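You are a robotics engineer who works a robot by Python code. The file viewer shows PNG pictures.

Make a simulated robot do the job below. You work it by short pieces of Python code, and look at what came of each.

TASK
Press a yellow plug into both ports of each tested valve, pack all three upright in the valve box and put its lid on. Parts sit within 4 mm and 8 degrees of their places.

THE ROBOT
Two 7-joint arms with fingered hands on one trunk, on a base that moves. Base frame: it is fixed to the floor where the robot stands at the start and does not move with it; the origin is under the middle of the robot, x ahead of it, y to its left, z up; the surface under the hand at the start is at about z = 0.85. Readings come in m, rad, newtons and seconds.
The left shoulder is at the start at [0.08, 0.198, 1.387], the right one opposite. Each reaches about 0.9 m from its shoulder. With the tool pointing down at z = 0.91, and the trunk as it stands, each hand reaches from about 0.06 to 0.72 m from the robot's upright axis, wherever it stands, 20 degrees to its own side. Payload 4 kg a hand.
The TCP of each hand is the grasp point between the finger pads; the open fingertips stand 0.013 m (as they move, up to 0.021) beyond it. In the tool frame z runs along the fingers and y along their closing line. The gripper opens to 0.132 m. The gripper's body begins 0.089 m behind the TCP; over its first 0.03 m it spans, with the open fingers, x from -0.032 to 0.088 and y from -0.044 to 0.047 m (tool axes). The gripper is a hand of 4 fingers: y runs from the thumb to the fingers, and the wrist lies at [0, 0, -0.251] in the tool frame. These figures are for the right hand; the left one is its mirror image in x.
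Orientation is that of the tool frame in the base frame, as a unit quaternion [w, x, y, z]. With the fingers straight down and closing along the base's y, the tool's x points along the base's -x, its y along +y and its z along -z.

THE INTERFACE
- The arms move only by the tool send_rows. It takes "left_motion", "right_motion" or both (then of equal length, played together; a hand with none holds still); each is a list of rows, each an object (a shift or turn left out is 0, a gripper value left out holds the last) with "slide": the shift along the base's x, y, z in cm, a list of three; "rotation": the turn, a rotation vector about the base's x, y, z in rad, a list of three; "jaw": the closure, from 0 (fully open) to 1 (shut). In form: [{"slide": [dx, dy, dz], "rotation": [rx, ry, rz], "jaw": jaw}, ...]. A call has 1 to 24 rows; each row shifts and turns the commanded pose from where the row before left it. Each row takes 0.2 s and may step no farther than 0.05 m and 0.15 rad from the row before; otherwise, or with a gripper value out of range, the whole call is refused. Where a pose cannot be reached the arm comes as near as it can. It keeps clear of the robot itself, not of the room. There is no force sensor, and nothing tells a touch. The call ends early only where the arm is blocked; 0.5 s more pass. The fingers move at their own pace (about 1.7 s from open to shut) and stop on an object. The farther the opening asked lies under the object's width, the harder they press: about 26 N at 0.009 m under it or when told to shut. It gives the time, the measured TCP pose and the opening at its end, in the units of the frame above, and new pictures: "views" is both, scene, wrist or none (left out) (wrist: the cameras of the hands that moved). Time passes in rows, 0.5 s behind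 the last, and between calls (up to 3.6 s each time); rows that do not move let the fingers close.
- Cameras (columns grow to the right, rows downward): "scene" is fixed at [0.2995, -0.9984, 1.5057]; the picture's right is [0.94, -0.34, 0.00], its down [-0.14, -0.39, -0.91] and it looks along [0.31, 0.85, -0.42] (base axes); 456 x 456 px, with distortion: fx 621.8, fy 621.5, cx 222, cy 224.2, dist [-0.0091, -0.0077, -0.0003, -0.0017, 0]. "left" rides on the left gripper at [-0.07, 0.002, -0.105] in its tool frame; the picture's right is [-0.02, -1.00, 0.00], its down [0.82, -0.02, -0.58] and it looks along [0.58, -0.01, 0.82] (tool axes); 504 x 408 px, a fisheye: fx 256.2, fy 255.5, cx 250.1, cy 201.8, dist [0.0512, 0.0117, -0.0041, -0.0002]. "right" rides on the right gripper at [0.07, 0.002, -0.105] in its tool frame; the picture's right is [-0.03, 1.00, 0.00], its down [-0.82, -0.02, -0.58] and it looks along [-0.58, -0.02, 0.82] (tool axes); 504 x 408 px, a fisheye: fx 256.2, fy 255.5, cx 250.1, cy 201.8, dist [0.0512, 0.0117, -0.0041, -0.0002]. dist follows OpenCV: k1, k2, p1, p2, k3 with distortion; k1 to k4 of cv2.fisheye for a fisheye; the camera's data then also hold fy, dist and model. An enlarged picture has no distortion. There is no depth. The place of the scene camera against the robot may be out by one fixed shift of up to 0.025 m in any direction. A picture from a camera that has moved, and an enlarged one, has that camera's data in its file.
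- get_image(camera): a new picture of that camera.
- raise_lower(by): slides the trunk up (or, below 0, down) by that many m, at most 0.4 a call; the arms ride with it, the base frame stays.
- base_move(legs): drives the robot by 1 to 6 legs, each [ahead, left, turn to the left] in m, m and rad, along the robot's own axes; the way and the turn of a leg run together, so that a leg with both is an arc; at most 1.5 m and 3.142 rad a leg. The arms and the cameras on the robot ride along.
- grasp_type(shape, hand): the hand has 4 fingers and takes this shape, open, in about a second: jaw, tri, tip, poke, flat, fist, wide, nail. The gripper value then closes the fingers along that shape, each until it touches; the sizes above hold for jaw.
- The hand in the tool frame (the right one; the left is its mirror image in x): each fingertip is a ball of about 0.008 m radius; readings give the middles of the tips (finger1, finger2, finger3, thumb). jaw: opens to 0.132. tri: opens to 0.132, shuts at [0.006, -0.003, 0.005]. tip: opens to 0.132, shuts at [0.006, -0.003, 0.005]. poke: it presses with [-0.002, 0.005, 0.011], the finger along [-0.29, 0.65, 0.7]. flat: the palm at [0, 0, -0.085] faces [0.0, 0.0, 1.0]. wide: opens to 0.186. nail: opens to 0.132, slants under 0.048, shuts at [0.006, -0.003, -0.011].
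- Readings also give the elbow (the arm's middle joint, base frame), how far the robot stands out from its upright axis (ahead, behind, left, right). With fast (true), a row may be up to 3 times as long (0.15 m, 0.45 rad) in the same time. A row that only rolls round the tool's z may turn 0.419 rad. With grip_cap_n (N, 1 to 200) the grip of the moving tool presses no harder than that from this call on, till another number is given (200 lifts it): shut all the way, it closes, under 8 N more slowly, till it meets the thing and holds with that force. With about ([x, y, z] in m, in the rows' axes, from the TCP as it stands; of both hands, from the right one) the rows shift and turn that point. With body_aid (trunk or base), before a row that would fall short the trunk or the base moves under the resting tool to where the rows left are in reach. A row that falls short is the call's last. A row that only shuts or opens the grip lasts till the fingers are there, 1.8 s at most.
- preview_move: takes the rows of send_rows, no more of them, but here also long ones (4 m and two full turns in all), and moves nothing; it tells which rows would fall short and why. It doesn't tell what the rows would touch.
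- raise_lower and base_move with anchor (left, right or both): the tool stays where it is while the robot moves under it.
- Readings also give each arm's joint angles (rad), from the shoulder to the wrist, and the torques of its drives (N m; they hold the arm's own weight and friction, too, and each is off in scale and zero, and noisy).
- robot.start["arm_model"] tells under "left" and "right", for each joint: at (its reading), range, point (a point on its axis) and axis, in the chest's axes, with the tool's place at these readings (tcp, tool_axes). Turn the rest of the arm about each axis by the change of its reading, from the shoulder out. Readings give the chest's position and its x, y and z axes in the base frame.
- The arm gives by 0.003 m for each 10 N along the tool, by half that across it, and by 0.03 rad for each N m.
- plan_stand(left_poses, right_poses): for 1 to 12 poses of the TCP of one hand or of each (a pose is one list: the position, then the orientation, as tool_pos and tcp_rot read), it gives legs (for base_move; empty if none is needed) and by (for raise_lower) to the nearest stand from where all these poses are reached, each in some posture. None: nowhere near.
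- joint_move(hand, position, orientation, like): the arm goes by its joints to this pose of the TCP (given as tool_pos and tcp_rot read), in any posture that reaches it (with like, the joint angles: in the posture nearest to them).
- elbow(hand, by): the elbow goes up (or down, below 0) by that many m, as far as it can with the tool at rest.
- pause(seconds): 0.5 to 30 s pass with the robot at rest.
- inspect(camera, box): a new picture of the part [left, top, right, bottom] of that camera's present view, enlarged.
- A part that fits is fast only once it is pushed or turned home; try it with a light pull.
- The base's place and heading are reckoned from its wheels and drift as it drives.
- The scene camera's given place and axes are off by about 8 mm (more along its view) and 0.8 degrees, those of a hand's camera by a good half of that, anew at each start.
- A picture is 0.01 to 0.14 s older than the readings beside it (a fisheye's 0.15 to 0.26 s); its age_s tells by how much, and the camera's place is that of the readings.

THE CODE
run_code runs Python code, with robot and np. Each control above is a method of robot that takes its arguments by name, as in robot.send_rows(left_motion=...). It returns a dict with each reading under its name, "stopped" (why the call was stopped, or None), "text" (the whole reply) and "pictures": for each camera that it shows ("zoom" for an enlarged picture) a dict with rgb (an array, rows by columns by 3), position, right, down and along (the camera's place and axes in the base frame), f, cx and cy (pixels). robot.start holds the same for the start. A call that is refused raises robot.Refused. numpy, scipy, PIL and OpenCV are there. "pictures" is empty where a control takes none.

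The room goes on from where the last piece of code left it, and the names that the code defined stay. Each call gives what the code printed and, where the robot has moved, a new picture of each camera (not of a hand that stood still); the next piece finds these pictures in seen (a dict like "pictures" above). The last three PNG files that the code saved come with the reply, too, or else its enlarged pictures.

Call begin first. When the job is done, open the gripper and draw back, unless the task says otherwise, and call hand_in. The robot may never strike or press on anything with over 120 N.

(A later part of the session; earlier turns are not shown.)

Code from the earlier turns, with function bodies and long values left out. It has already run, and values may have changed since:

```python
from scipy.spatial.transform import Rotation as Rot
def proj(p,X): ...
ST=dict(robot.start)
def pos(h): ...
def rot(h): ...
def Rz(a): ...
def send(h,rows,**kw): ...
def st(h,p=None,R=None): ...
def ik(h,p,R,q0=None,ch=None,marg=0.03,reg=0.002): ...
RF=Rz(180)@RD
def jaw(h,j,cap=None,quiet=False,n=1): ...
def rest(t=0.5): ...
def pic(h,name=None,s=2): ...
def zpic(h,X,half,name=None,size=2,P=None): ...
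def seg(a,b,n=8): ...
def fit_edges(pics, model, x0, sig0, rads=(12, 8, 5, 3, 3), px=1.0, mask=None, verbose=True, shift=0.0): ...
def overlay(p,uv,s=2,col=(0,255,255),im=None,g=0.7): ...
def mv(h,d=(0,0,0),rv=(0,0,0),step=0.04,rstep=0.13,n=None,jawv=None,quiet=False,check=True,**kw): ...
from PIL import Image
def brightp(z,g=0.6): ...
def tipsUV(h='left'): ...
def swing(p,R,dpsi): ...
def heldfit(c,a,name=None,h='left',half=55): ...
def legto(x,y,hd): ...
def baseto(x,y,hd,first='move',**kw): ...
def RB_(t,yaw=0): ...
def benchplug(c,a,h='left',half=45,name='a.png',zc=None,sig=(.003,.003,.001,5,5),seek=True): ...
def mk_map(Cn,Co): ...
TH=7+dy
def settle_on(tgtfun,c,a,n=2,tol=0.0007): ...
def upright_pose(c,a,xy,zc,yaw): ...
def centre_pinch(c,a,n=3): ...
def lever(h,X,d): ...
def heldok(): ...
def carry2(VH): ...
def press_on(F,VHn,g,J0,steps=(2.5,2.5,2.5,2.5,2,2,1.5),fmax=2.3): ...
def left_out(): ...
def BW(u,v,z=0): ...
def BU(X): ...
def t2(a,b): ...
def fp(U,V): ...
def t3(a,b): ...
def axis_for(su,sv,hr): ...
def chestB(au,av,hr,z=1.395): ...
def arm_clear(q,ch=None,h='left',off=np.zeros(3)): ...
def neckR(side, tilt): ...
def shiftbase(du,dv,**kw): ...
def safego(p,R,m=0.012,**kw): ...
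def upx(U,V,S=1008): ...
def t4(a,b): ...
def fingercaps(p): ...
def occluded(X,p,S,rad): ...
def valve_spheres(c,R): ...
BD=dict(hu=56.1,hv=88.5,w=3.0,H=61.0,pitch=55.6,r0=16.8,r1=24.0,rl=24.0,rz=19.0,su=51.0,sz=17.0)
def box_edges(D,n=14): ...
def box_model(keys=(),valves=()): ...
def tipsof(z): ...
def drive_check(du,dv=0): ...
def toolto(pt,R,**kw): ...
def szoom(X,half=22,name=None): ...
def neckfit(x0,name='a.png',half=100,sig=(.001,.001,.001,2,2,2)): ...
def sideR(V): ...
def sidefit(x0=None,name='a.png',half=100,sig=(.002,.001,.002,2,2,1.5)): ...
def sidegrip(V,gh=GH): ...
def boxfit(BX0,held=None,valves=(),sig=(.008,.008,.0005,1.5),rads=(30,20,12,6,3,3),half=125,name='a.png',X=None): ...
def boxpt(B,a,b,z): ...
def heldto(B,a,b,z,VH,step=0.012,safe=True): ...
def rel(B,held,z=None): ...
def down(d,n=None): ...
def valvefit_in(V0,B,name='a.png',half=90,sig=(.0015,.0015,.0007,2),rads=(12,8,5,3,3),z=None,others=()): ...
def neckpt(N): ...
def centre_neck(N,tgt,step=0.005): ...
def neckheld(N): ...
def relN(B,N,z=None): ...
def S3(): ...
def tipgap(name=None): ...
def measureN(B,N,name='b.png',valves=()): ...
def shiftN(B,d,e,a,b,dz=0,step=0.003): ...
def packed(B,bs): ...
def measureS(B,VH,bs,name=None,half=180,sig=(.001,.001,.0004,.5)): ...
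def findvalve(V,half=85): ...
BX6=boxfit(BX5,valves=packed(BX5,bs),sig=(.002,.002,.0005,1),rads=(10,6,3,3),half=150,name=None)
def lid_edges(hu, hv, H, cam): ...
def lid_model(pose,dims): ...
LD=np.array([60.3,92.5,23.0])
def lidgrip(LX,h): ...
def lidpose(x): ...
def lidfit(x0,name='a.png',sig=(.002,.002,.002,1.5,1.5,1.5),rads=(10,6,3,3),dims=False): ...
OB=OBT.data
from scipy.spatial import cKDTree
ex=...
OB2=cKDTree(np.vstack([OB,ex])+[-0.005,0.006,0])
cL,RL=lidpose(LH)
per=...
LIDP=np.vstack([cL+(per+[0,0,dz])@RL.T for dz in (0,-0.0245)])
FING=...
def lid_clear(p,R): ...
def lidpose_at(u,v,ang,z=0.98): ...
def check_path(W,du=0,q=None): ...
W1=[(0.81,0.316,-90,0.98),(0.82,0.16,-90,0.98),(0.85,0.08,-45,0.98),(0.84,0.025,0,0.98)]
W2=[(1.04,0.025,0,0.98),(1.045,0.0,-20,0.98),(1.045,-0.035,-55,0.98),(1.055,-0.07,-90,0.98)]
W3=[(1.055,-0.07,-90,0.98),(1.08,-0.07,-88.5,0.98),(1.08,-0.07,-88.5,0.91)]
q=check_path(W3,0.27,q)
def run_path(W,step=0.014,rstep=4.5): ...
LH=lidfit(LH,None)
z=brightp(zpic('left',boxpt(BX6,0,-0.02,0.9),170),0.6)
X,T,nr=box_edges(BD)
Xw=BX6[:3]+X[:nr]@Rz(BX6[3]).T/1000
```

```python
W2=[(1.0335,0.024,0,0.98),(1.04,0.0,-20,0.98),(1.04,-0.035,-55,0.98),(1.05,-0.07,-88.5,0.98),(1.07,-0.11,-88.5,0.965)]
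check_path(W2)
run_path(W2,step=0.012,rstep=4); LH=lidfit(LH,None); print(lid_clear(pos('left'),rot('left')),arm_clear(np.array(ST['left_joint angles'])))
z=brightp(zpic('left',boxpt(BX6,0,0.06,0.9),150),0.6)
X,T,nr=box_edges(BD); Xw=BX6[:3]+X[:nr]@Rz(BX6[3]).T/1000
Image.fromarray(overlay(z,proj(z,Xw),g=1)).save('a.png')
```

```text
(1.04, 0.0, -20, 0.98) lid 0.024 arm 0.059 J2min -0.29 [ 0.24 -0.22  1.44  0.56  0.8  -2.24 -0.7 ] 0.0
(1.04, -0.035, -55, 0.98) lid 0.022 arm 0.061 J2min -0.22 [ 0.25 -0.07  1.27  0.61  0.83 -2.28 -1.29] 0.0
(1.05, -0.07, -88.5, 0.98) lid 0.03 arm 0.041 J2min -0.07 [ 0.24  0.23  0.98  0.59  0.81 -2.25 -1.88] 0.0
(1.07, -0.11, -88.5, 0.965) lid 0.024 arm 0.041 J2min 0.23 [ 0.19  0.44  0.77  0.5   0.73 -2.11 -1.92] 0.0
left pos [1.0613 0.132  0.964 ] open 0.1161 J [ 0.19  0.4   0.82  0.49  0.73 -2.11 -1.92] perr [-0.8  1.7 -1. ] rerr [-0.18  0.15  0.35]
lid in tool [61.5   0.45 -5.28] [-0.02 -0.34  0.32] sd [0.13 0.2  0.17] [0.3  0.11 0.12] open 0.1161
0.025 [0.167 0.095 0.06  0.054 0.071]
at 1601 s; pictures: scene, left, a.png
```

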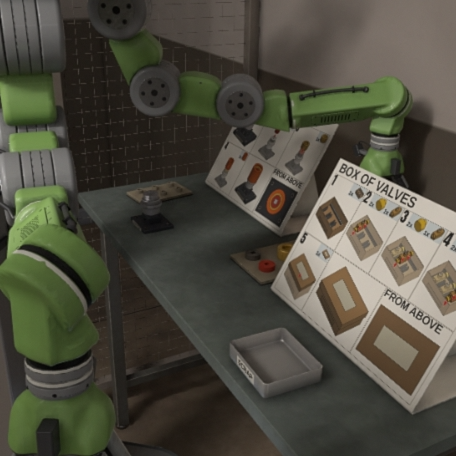

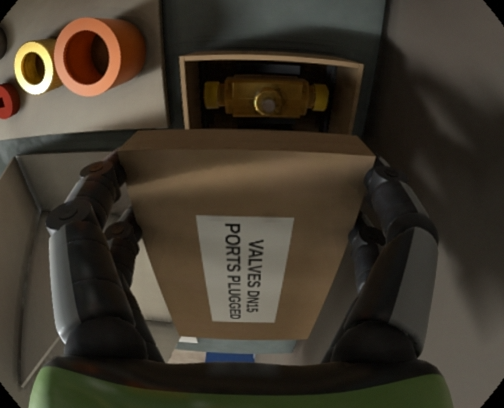

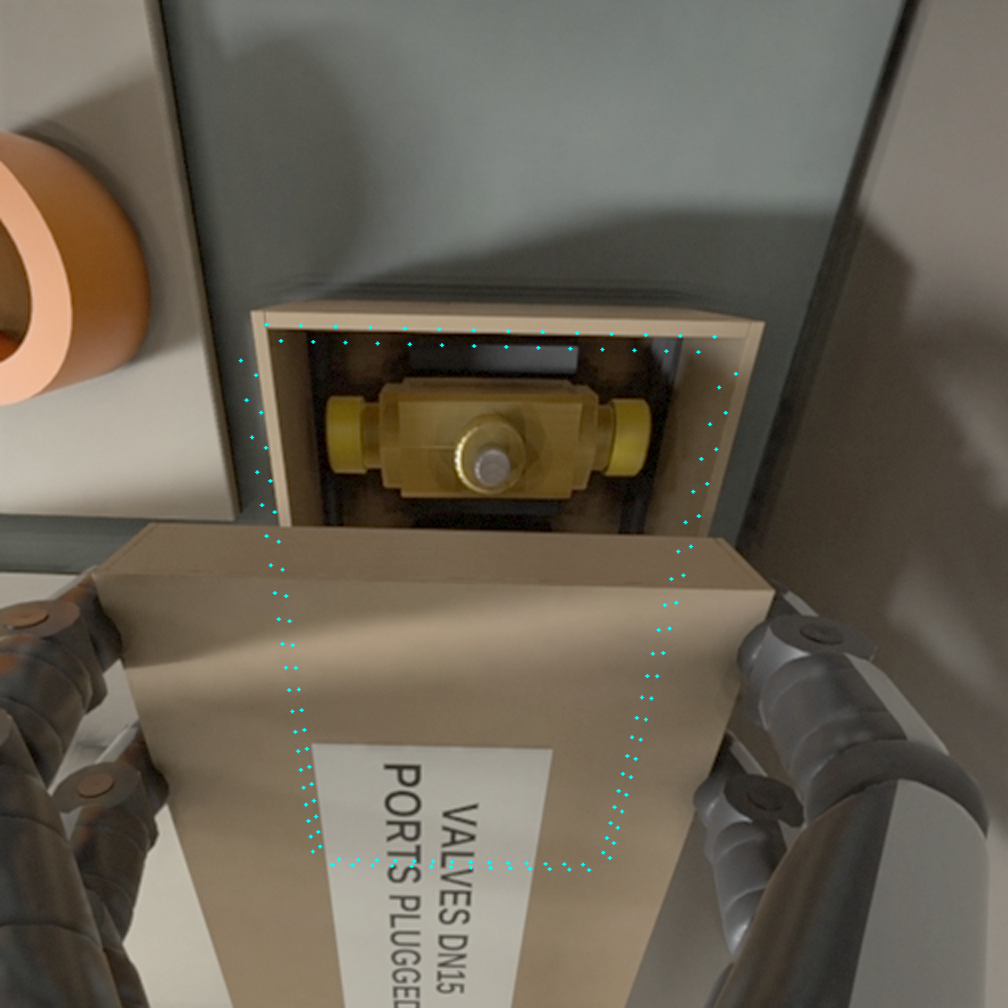

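```python
def box_end_model(LHx):
    cL_,RL_=lidpose(LHx)
    def m(x,p,w):
        X,T,nr=box_edges(BD,22); X,T=X[:nr],T[:nr]; hu,hv,H=BD['hu'],BD['hv'],BD['H']
        E=[seg([-hu+2,hv,0],[hu-2,hv,0],20),seg([hu,hv,3],[hu,hv,H-2],14),seg([-hu,hv,3],[-hu,hv,H-2],14)]
        X=np.vstack([X]+[e[0] for e in E]); T=np.vstack([T]+[e[1] for e in E]); R=Rz(x[3]); Xw=x[:3]+X@R.T/1000; vis=None
        if w:
            cw=p['TP']+p['TR']@cL_; Rw=p['TR']@RL_; A=(Xw-cw)@Rw*1000; cam=Rw.T@(p['position']-cw)*1000; vis=~occluded(Xw,p,fingercaps(p),0.0135)
            for zz in (0,-LD[2]/2,-LD[2]):
                s_=(zz-A[:,2])/(cam[2]-A[:,2]); Y=A+(cam-A)*s_[:,None]; vis&=~((abs(Y[:,0])<LD[0]+1.2)&(abs(Y[:,1])<LD[1]+1.2)&(s_>0))
            if (R.T@(p['position']-x[:3]))[1]*1000<hv+6: vis[nr:]=False
        return Xw,T@R.T,vis
    return m
def lidbox(B,LHx,sig=(.002,.002,.0006,.5),rads=(8,5,3,3),name='a.png',half=135):
    LHx=lidfit(LHx,None,sig=(.001,.001,.001,.5,.5,.5),rads=(5,3,3))
    z=tipsof(brightp(zpic('left',boxpt(B,0,0.088,0.905),half),0.6)); m=box_end_model(LHx)
    B2,sd=fit_edges([z],m,B,sig,rads=rads); c,R=lidpose(LHx); cw=z['TP']+z['TR']@c; Rw=z['TR']@R; Rb=Rz(B2[3])
    d=Rb.T@(cw-B2[:3]); e=np.degrees(Rot.from_matrix(Rb.T@Rw).as_rotvec()); de=Rb.T@(cw+Rw@[0,0.0925,-0.0245]-B2[:3])-[0,0.0925,0]
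    print('box',BU(B2[:3]),round(B2[3]-TH,2),'sd',np.round(sd[:3]*1000,2),round(sd[3],2),'| lid top centre',np.round(d*1000,2),'near end',np.round(de*1000,2),'ang',np.round(e,2),'S',S3())
    X,_,vis=m(B2,z,True); ml=lid_model(lambda x:(cw,Rw),lambda x:LD); Xl,_,vl=ml(None,z,True)
    if name: Image.fromarray(overlay(z,proj(z,Xl[vl]),col=(255,0,255),im=overlay(z,proj(z,X[vis]),g=1))).save(name)
    return B2,LHx,d,e
B=BX6.copy(); B[:3]+=BW(0.0035,0.003)
BL,LH,d,e=lidbox(B,LH)
```

```text
lid in tool [61.5   0.44 -5.28] [-0.04 -0.35  0.32] sd [0.13 0.18 0.17] [0.26 0.11 0.12] open 0.1161
n 105 med px 0.14 shifts [0. 0.]
box [ 1.0837 -0.0667  0.8509] 1.93 sd [0.11 0.05 0.21] 0.07 | lid top centre [-15.1  -41.05 118.35] near end [-14.44 -40.95  94.25] ang [ 0.25  0.14 -0.44] S 34.3
at 1601 s; pictures: a.png
```

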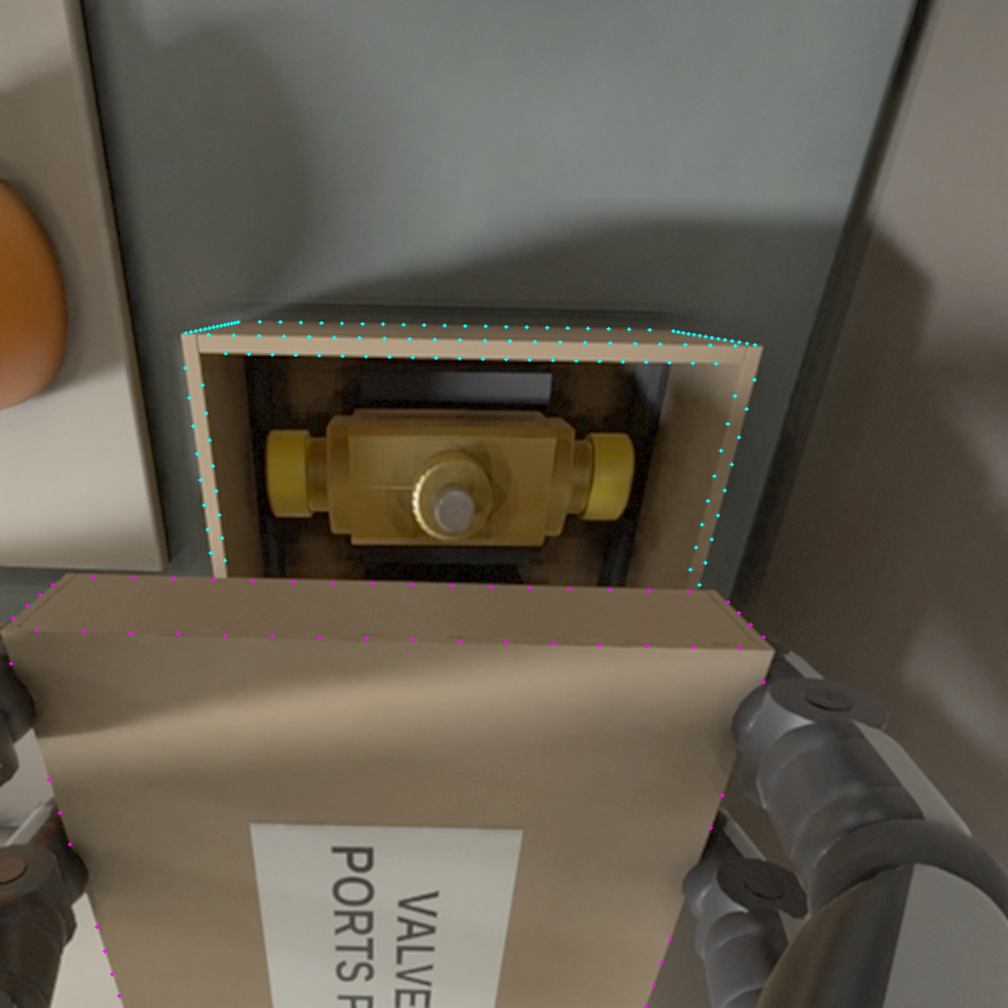

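```python
def lidmove(B,LHx,d,e,tgt,step=0.006,gain=1.0,turn=True):
    Rb=Rz(B[3]); D=Rb@((np.array(tgt)-d)*[gain,gain,1]); rv=-Rb@np.radians(e) if turn else np.zeros(3)
    D=D-np.cross(rv,rot('left')@np.array(LHx[:3])); mv('left',D,rv,step=step,quiet=True); rest()
lidmove(BL,LH,d,e,[0,-0.015,0.093])
BL,LH,d,e=lidbox(BL,LH,sig=(.001,.001,.0005,.3)); print(arm_clear(np.array(ST['left_joint angles'])))
```

```text
lid in tool [61.53  0.37 -5.19] [-0.04 -0.33  0.33] sd [0.14 0.18 0.17] [0.27 0.11 0.12] open 0.1161
n 94 med px 0.14 shifts [0. 0.]
box [ 1.0841 -0.0665  0.851 ] 1.99 sd [0.11 0.07 0.24] 0.08 | lid top centre [ -1.38 -15.28  92.2 ] near end [ -0.66 -15.18  68.12] ang [ 0.26  0.14 -0.49] S 34.4
[0.17  0.103 0.047 0.041 0.048]
at 1604 s; pictures: scene, left, a.png
```

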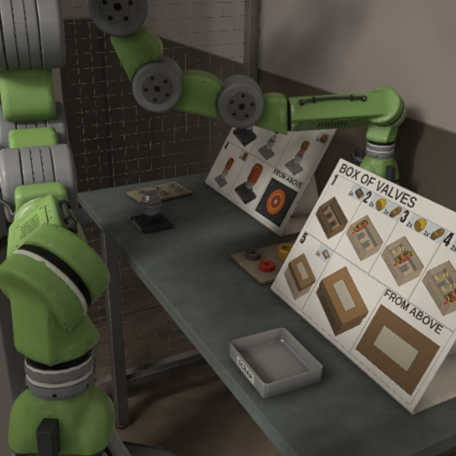

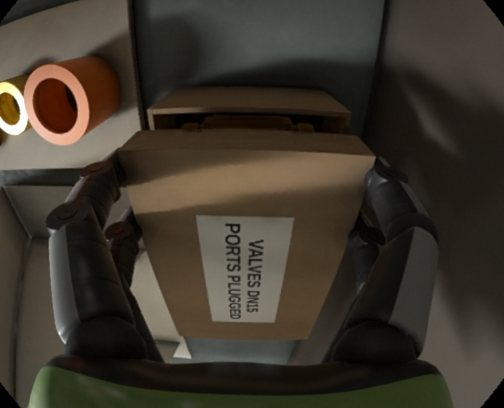

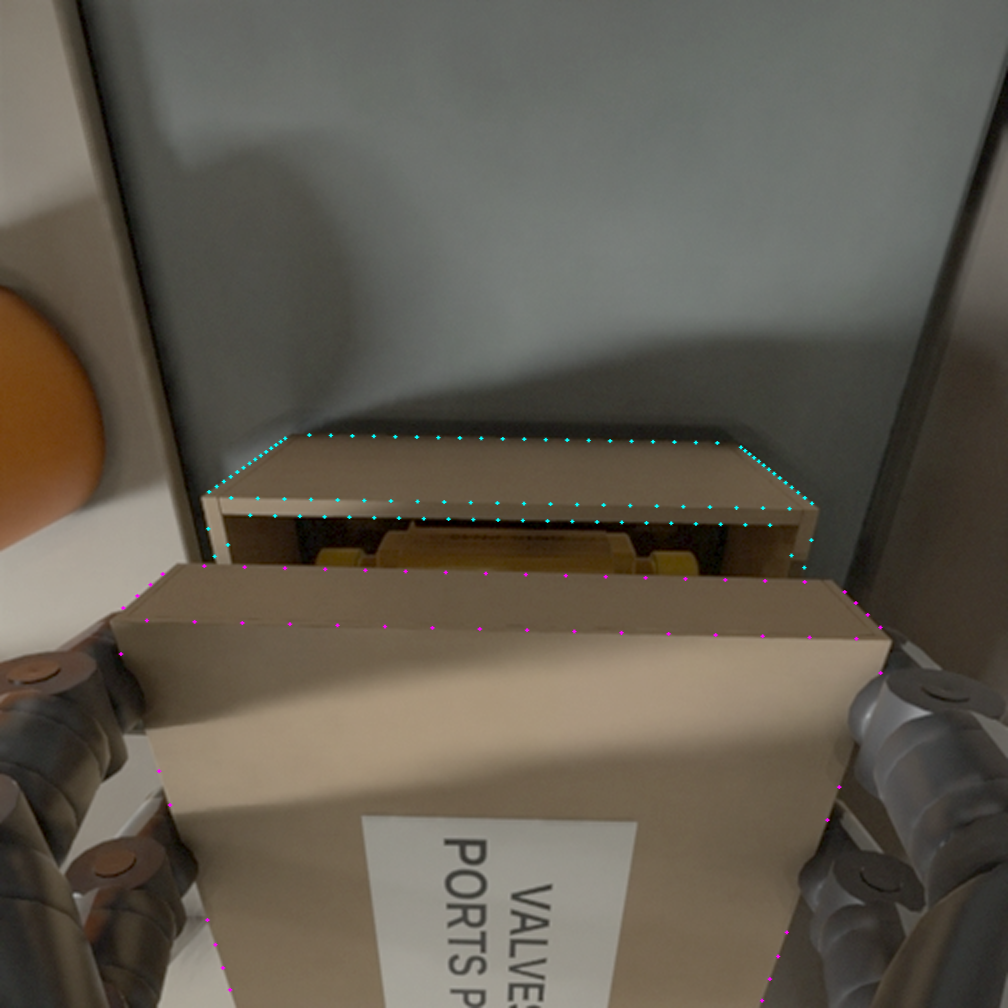

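```python
lidmove(BL,LH,d,e,[0,0,0.0905],step=0.004)
BL,LH,d,e=lidbox(BL,LH,sig=(.001,.001,.0003,.3),name=None)
for k in range(3):
    if max(abs(d[0]),abs(d[1]))<0.0005 and abs(e[2])<0.2: break
    lidmove(BL,LH,d,e*np.array([abs(e[0])>0.3,abs(e[1])>0.3,abs(e[2])>0.15]),[0,0,d[2]],step=0.002)
    BL,LH,d,e=lidbox(BL,LH,sig=(.001,.001,.0003,.3))
print(arm_clear(np.array(ST['left_joint angles'])))
```

```text
lid in tool [61.51  0.41 -5.23] [-0.   -0.32  0.32] sd [0.13 0.18 0.17] [0.26 0.11 0.12] open 0.1161
n 44 med px 0.12 shifts [0. 0.]
box [ 1.0834 -0.0663  0.851 ] 2.05 sd [0.15 0.09 0.27] 0.18 | lid top centre [ 0.28  0.   90.74] near end [ 0.35 -0.13 65.75] ang [-0.31 -0.05 -0.03] S 34.3
[0.178 0.113 0.047 0.04  0.032]
at 1605 s; pictures: scene, left, 3118_zoom.png, 3120_zoom.png
```

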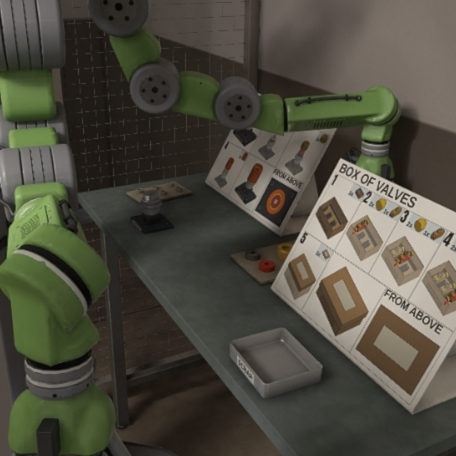

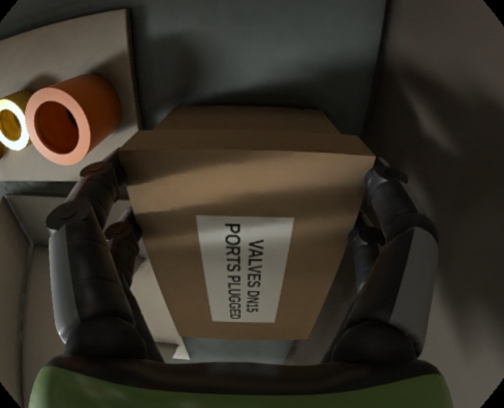

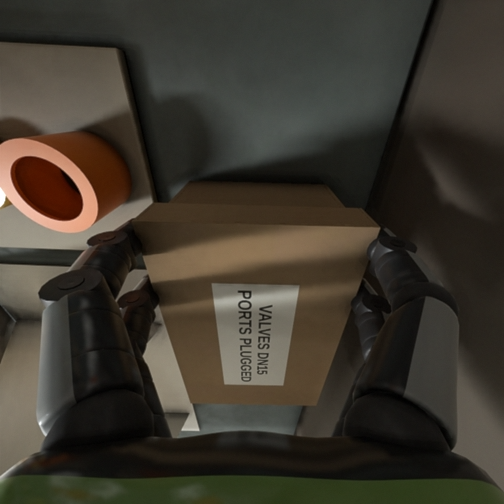

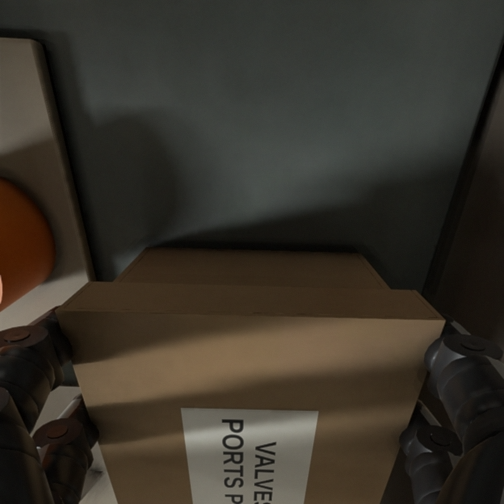

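```python
s0=S3()
for dz in [0.003,0.003,0.003,0.003]:
    mv('left',[0,0,-dz],step=0.0015,quiet=True); rest()
    BL,LH,d,e=lidbox(BL,LH,sig=(.001,.001,.0002,.3),rads=(6,4,3))
    if S3()<s0-2.0 or abs(e[0])>1.0: break
```

```text
lid in tool [61.57 -0.13 -5.12] [ 0.16 -0.52  0.3 ] sd [0.13 0.18 0.17] [0.26 0.11 0.12] open 0.116
n 42 med px 0.11 shifts [0. 0.]
box [ 1.0841 -0.0669  0.851 ] 2.0 sd [0.15 0.09 0.19] 0.18 | lid top centre [-0.05  0.26 88.02] near end [-0.01  0.19 63.25] ang [-0.17 -0.22  0.03] S 34.3
lid in tool [61.54 -0.15 -5.33] [ 0.14 -0.38  0.31] sd [0.13 0.18 0.17] [0.26 0.11 0.12] open 0.116
n 40 med px 0.14 shifts [0. 0.]
box [ 1.0839 -0.0664  0.851 ] 2.03 sd [0.16 0.09 0.19] 0.18 | lid top centre [ 0.16  0.52 85.84] near end [ 0.31  0.39 60.85] ang [-0.3  -0.21 -0.04] S 33.9
lid in tool [61.54 -0.11 -5.37] [ 0.12 -0.37  0.42] sd [0.13 0.19 0.18] [0.26 0.12 0.13] open 0.116
n 39 med px 0.18 shifts [0. 0.]
box [ 1.0838 -0.066   0.8509] 2.06 sd [0.16 0.09 0.19] 0.18 | lid top centre [ 0.07  0.13 82.62] near end [ 0.57  0.01 57.67] ang [-0.28 -0.16 -0.27] S 33.7
lid in tool [61.42  0.07 -5.7 ] [ 0.08 -0.28  0.58] sd [0.14 0.19 0.18] [0.27 0.12 0.13] open 0.1156
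n 38 med px 0.09 shifts [0. 0.]
box [ 1.0841 -0.0662  0.8509] 1.94 sd [0.16 0.09 0.19] 0.17 | lid top centre [ 0.16  0.43 80.99] near end [ 0.82  0.23 55.75] ang [-0.46 -0.26 -0.34] S 32.9
at 1610 s; pictures: scene, left, a.png
```

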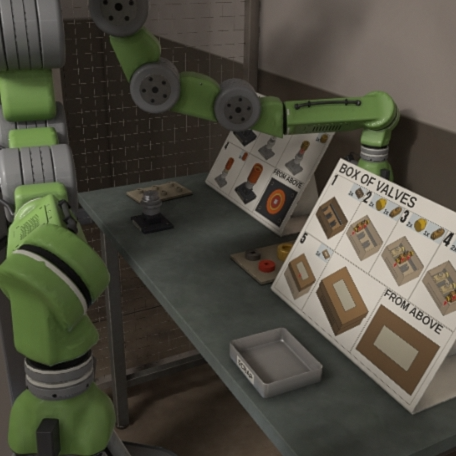

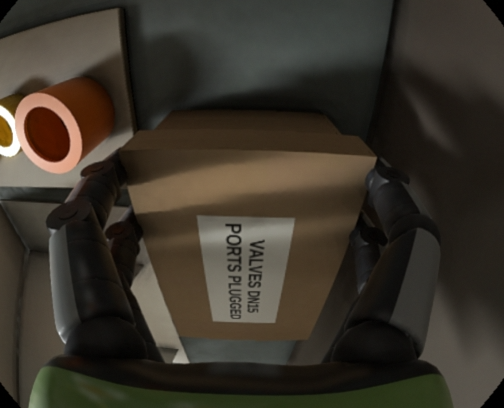

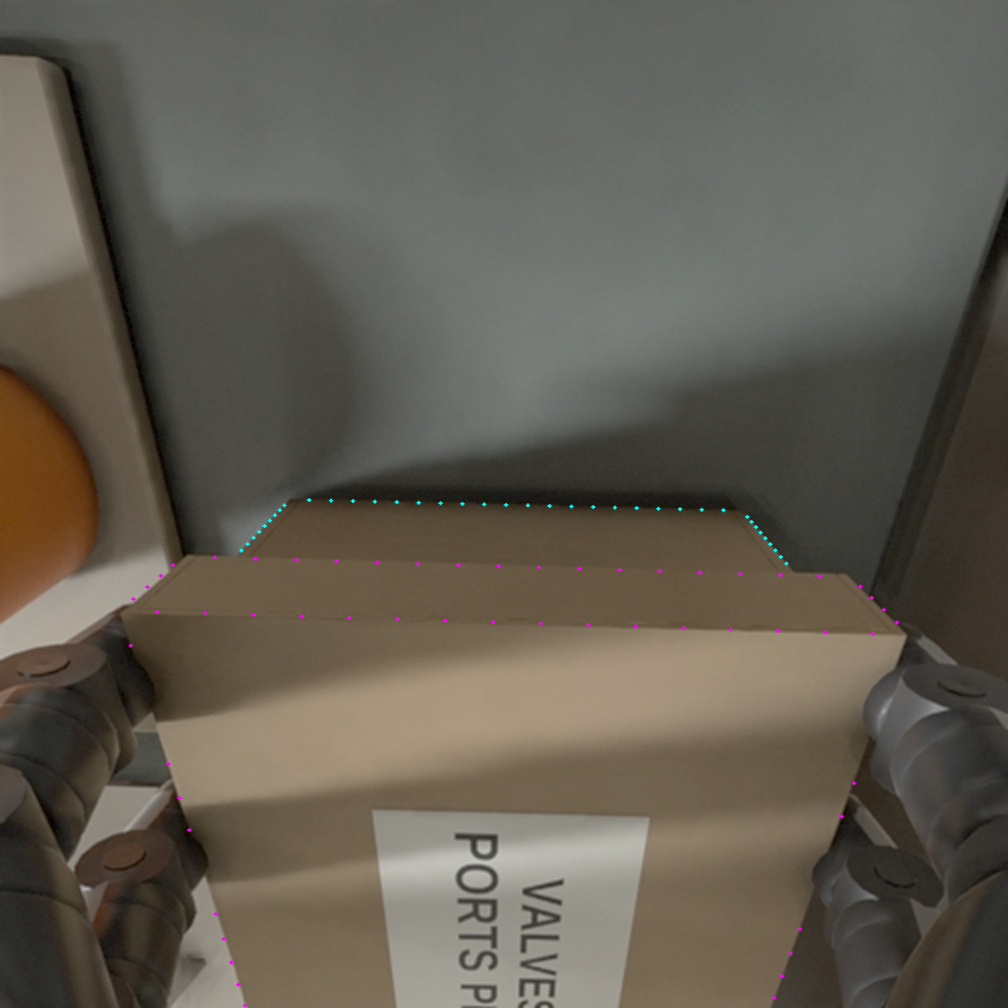

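```python
for dz in [0.002]*4:
    mv('left',[0,0,-dz],step=0.001,quiet=True); rest()
    BL,LH,d,e=lidbox(BL,LH,sig=(.001,.001,.0002,.3),rads=(6,4,3))
    if S3()<s0-5.0 or abs(e[0])>1.2: break
```

```text
lid in tool [61.32  0.2  -5.98] [-0.09 -0.31  0.72] sd [0.14 0.2  0.19] [0.27 0.12 0.14] open 0.1156
n 37 med px 0.08 shifts [0. 0.]
box [ 1.0842 -0.0671  0.8509] 1.97 sd [0.16 0.09 0.19] 0.17 | lid top centre [ 0.26  0.49 79.39] near end [ 1.1   0.32 54.24] ang [-0.4  -0.12 -0.49] S 33.0
lid in tool [61.08  0.52 -5.96] [-0.1  -0.8   0.65] sd [0.16 0.22 0.22] [0.29 0.13 0.16] open 0.1156
n 36 med px 0.13 shifts [0. 0.]
box [ 1.0842 -0.0667  0.851 ] 2.03 sd [0.16 0.1  0.19] 0.18 | lid top centre [-0.25  0.65 77.12] near end [ 0.4   0.71 52.83] ang [ 0.13 -0.05 -0.39] S 34.0
lid in tool [60.82  0.86 -6.48] [ 0.   -0.96  0.5 ] sd [0.14 0.21 0.2 ] [0.28 0.12 0.15] open 0.1156
n 34 med px 0.14 shifts [0. 0.]
box [ 1.084  -0.0663  0.8509] 2.03 sd [0.17 0.1  0.19] 0.18 | lid top centre [-0.99  0.79 75.13] near end [-0.53  0.93 51.17] ang [ 0.34 -0.1  -0.26] S 33.7
lid in tool [60.45  1.37 -7.29] [ 0.12 -0.99  0.32] sd [0.14 0.21 0.2 ] [0.28 0.12 0.15] open 0.1158
n 34 med px 0.09 shifts [0. 0.]
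box [ 1.0829 -0.067   0.8509] 2.04 sd [0.17 0.1  0.19] 0.17 | lid top centre [-1.44  1.35 74.28] near end [-1.12  1.46 50.23] ang [ 0.28 -0.28 -0.13] S 33.3
at 1615 s; pictures: scene, left, a.png
```

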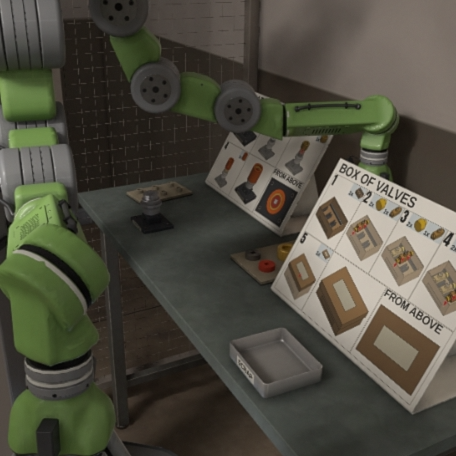

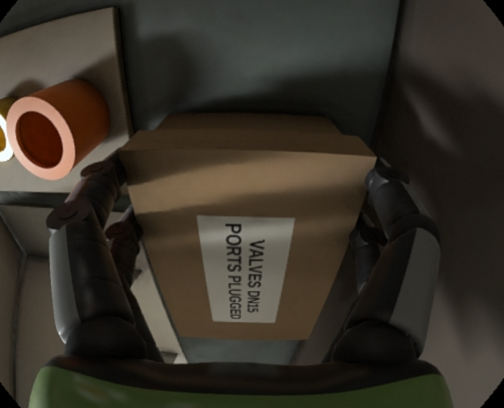

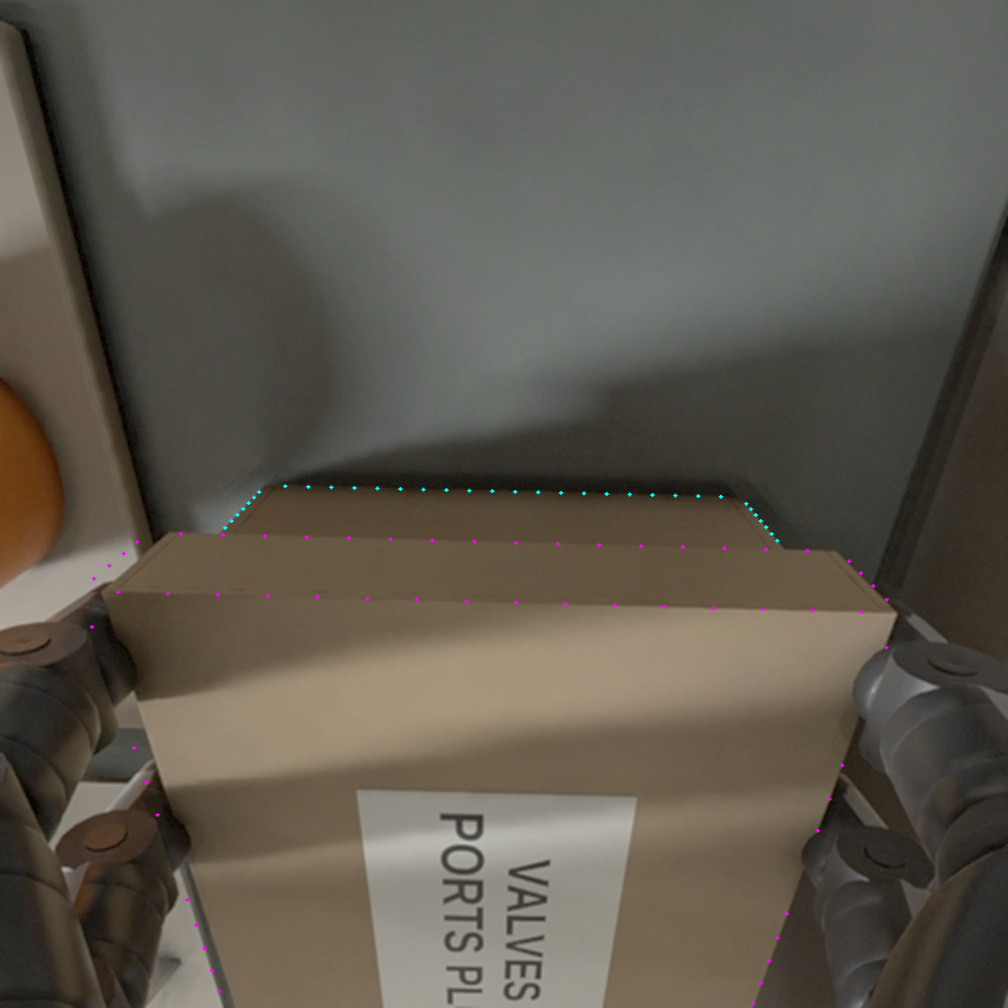

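```python
LH0=np.array([0.06153,0.0003,-0.0053,0,-0.35,0.33]); _lidfit=lidfit
def lidfit(x0,*a,**k): return np.array(x0)
BL,LH,d,e=lidbox(BL,LH0,sig=(.001,.001,.0002,.3),rads=(6,4,3),name='b.png')
for dz in [0.002]*7:
    mv('left',[0,0,-dz],step=0.001,quiet=True); rest()
    BL,LH,d,e=lidbox(BL,LH0,sig=(.001,.001,.0002,.3),rads=(6,4,3))
    if S3()<s0-4.0: break
```

```text
n 34 med px 0.11 shifts [0. 0.]
box [ 1.0829 -0.067   0.8509] 1.97 sd [0.17 0.1  0.19] 0.17 | lid top centre [-0.29  0.23 72.33] near end [-0.09  0.07 47.23] ang [-0.37 -0.16 -0.08] S 33.3
n 33 med px 0.15 shifts [0. 0.]
box [ 1.0838 -0.0665  0.851 ] 1.96 sd [0.18 0.1  0.19] 0.17 | lid top centre [-0.07  0.34 71.07] near end [ 0.14  0.17 45.96] ang [-0.38 -0.19 -0.08] S 32.8
n 32 med px 0.15 shifts [0. 0.]
box [ 1.0837 -0.0661  0.851 ] 1.92 sd [0.18 0.1  0.19] 0.17 | lid top centre [-0.27  0.36 68.86] near end [-0.2   0.14 43.54] ang [-0.51 -0.29  0.04] S 31.1
n 32 med px 0.24 shifts [0. 0.]
box [ 1.0843 -0.0667  0.8511] 1.93 sd [0.18 0.1  0.19] 0.17 | lid top centre [-0.16  0.36 67.15] near end [-0.12  0.17 41.93] ang [-0.45 -0.16  0.02] S 32.6
n 30 med px 0.26 shifts [0. 0.]
box [ 1.0833 -0.0665  0.851 ] 2.0 sd [0.19 0.1  0.19] 0.16 | lid top centre [-0.53  0.15 63.49] near end [-0.37 -0.07 38.17] ang [-0.51 -0.23 -0.03] S 31.1
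n 30 med px 0.21 shifts [0. 0.]
box [ 1.0836 -0.0657  0.851 ] 1.98 sd [0.19 0.1  0.19] 0.16 | lid top centre [-0.48  0.22 63.17] near end [-0.29  0.09 38.21] ang [-0.28 -0.04 -0.11] S 30.0
at 1620 s; pictures: scene, left, b.png, a.png
```

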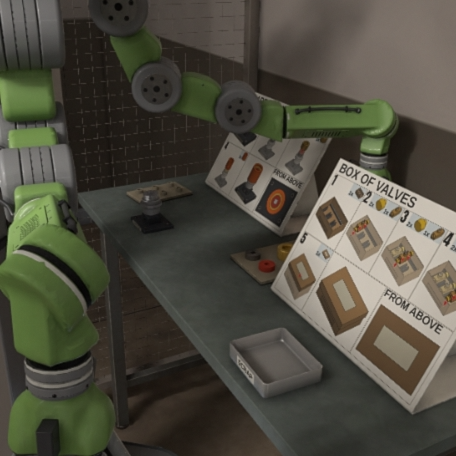

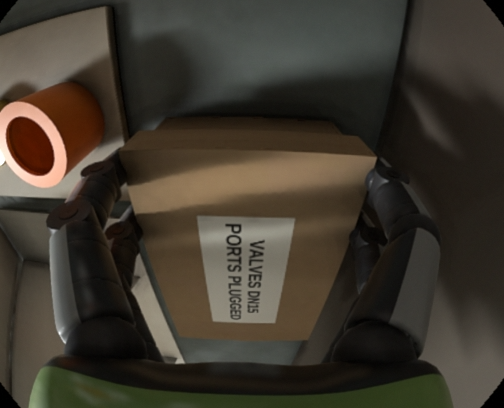

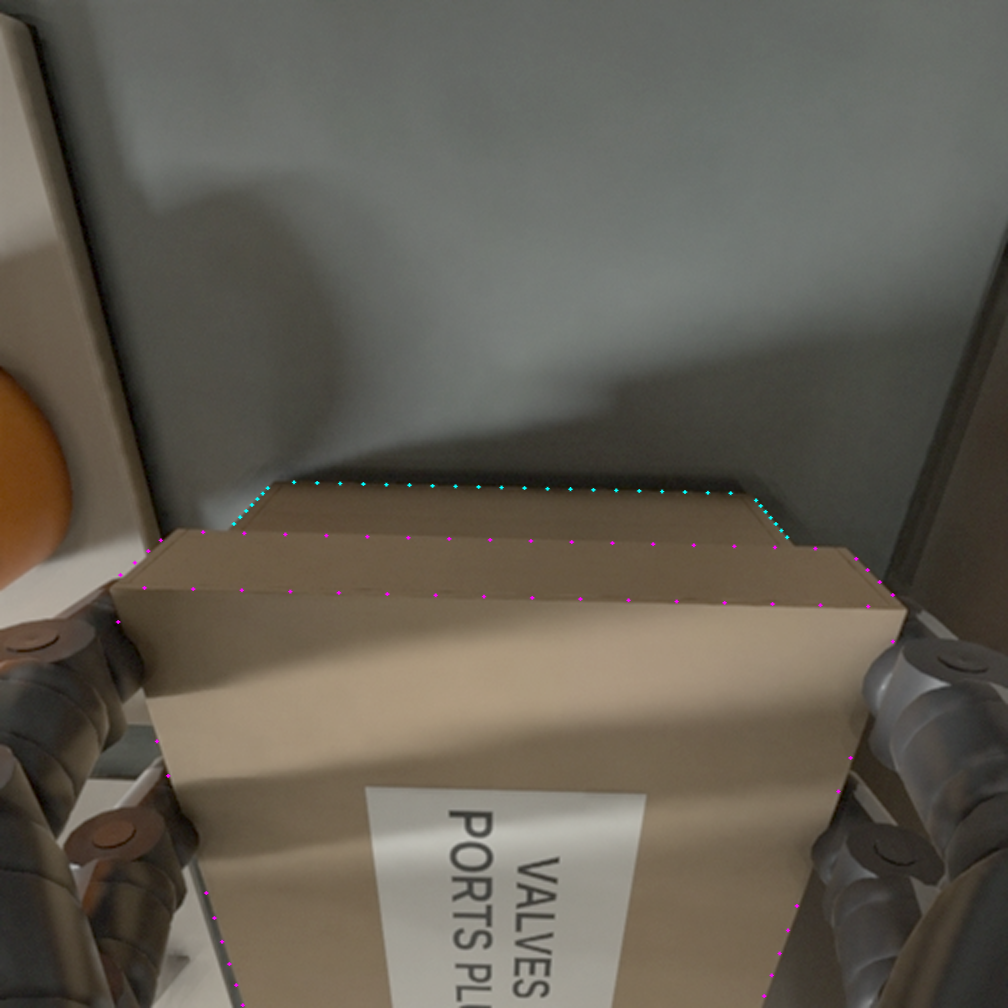

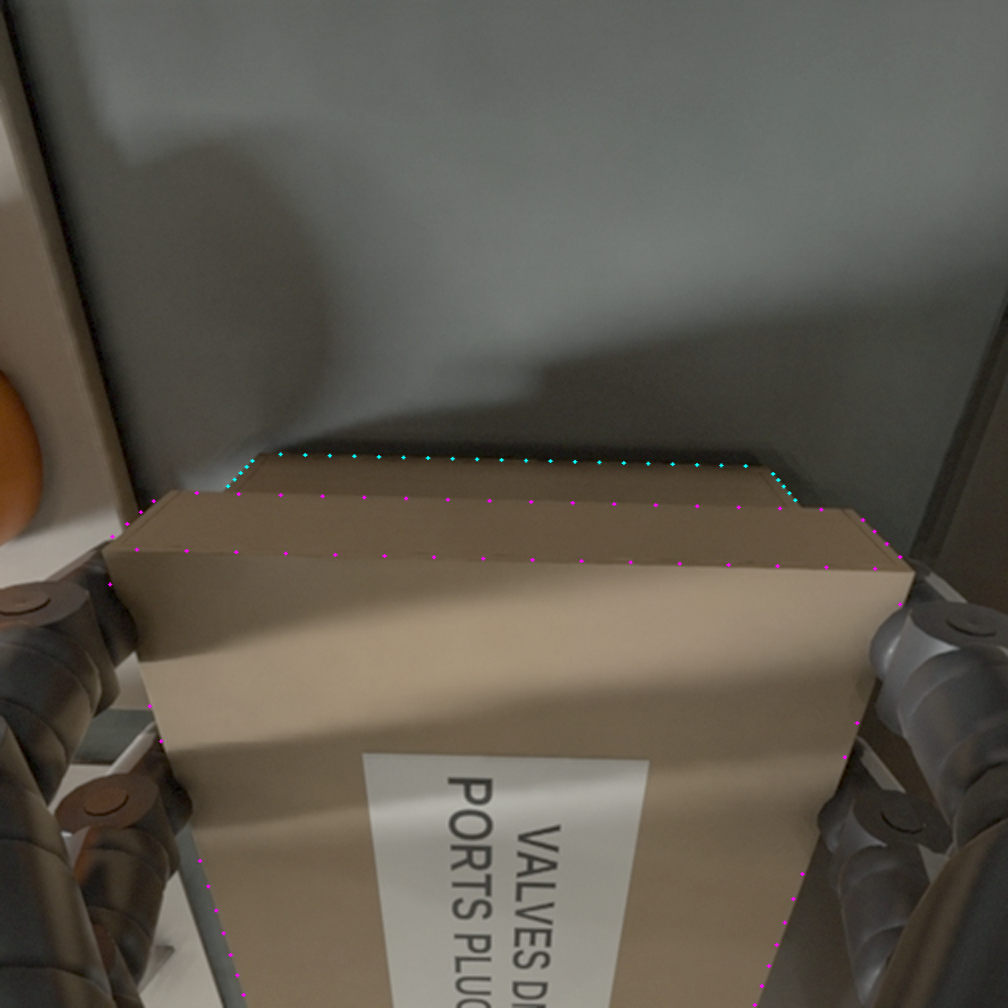

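```python
mv('left',[0,0,0.0008],quiet=True)
jaw('left',0.02,cap=200,n=2); rest()
mv('left',[0,0,0.015],step=0.004,quiet=True); mv('left',[0,0,0.025],step=0.01,quiet=True); rest()
def lid_on_box(B,name='a.png',z0=0.0632,half=170):
    z=tipsof(brightp(zpic('left',boxpt(B,0,0.03,0.91),half),0.7))
    def pose(x): return np.array(x[:3]),Rz(B[3])@Rot.from_rotvec(np.radians(x[3:6])).as_matrix()
    m=lid_model(pose,lambda x:LD); x,sd=fit_edges([z],m,np.r_[B[:2],B[2]+z0,0,0,0],(.002,.002,.002,.7,.7,.7),rads=(6,4,3,3))
    c,R=pose(x); print('lid on box',np.round(Rz(B[3]).T@(c-B[:3])*1000,2),np.round(x[3:],2),'sd',np.round(sd[:3]*1000,2))
    X,_,vis=m(x,z,True)
    if name: Image.fromarray(overlay(z,proj(z,X[vis]),g=1)).save(name)
    return x
LO=lid_on_box(BL)
```

```text
jaw 0.02 0.1294 [[-0.0179, 0.0717, 0.0064], [0.0178, 0.072, 0.0061], [0.0182, -0.0736, 0.0046], [-0.018, -0.0729, 0.0049]]
n 104 med px 0.11 shifts [0. 0.]
lid on box [ 0.08 -0.41 61.82] [ 0.05  0.05 -0.06] sd [0.16 0.12 0.19]
at 1625 s; pictures: scene, left, a.png
```

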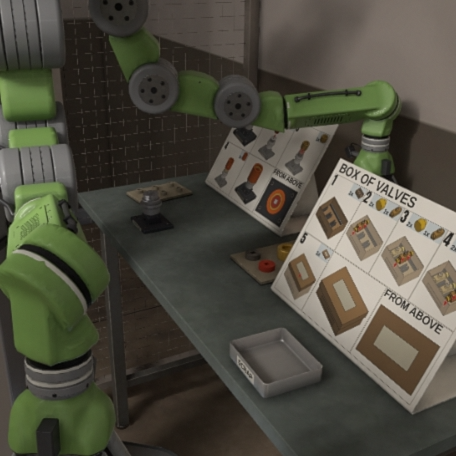

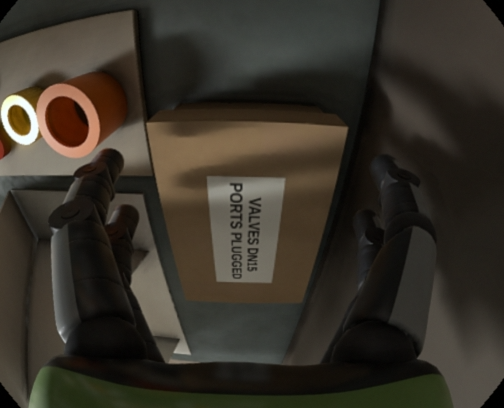

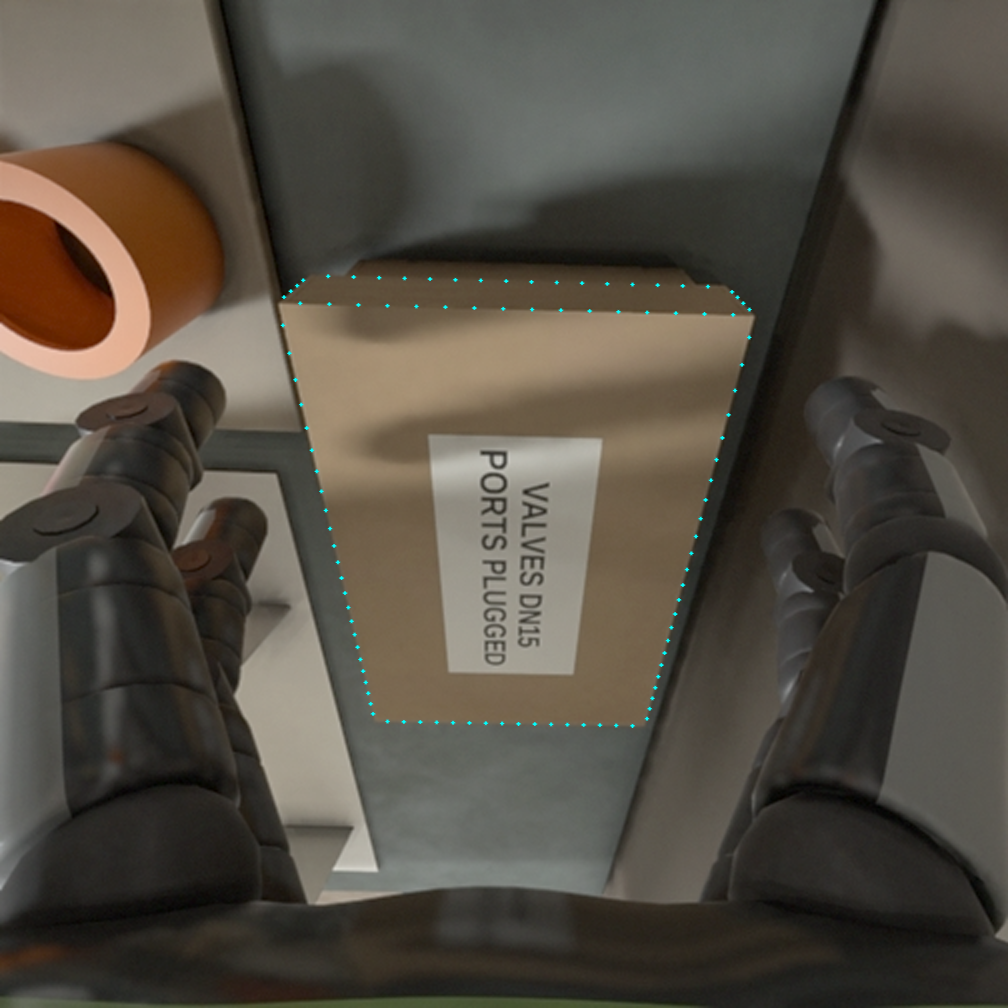

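```python
jaw('left',0.6,n=2,quiet=True)
Rn=Rz(BL[3]-90)@RF; ztop=BL[2]+0.063
safego(boxpt(BL,0,0,ztop+0.035),Rn,step=0.015,quiet=True)
safego(boxpt(BL,0,0,ztop+0.019),Rn,step=0.005,quiet=True); rest(); sf=S3(); print('free',sf,pic('left')['TP'][2])
tot=0
for k in range(10):
    mv('left',[0,0,-0.002],step=0.001,quiet=True); rest(); tot+=0.002; s=S3(); print(k,s,round(pic('left')['TP'][2],4),np.round(np.array(ST['left_fingertips'])[:,2]*1000,1))
    if s<sf-20: break
rest(1); print(S3(),arm_clear(np.array(ST['left_joint angles'])))
```

```text
clear [0.151 0.079 0.045 0.039 0.073]
  clear [0.149 0.076 0.046 0.039 0.073]
free 34.3 0.9317066935785715
0 34.8 0.9295 [4.6 6.2 5.2 4.6]
1 33.4 0.9285 [4.6 5.1 5.2 4.6]
2 30.2 0.9277 [4.6 5.5 5.2 4.6]
3 28.1 0.9269 [4.3 5.5 5.2 4.6]
4 24.5 0.9273 [5.6 4.8 5.2 4.6]
5 19.9 0.9269 [5.6 4.8 5.2 4.6]
6 18.7 0.9267 [5.6 5.1 5.2 4.6]
7 14.0 0.9265 [5.6 5.1 5.2 4.6]
13.9 [0.148 0.075 0.044 0.038 0.072]
at 1641 s; pictures: scene, left
```

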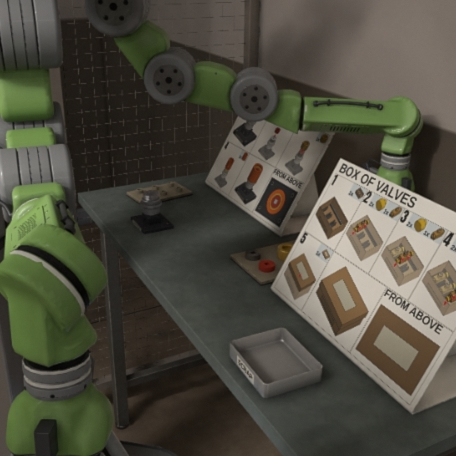

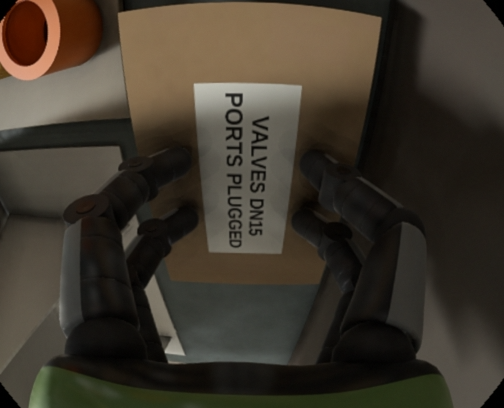

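```python
mv('left',[0,0,0.035],step=0.005,quiet=True); jaw('left',0.02,n=2,quiet=True)
safego(boxpt(BL,0,0.0615,0.947),Rn,step=0.015,quiet=True); rest()
LO=lid_on_box(BL)
B_=BL.copy(); B_[:2]=LO[:2]
safego(boxpt(B_,0,0.0,0.935),Rn,step=0.015,quiet=True); rest(); print(lid_clear(pos('left'),rot('left')))
z=pic('left'); print('lid in tool',z['TR'].T@(LO[:3]-z['TP'])*1000)
```

```text
clear [0.179 0.115 0.047 0.041 0.031]
n 103 med px 0.11 shifts [0. 0.]
lid on box [ 0.99 -1.49 61.64] [ 0.03  0.05 -0.03] sd [0.16 0.12 0.19]
  clear [0.149 0.077 0.042 0.036 0.07 ]
0.008
lid in tool [-0.2316  0.6567 23.6143]
at 1648 s; pictures: scene, left, a.png
```

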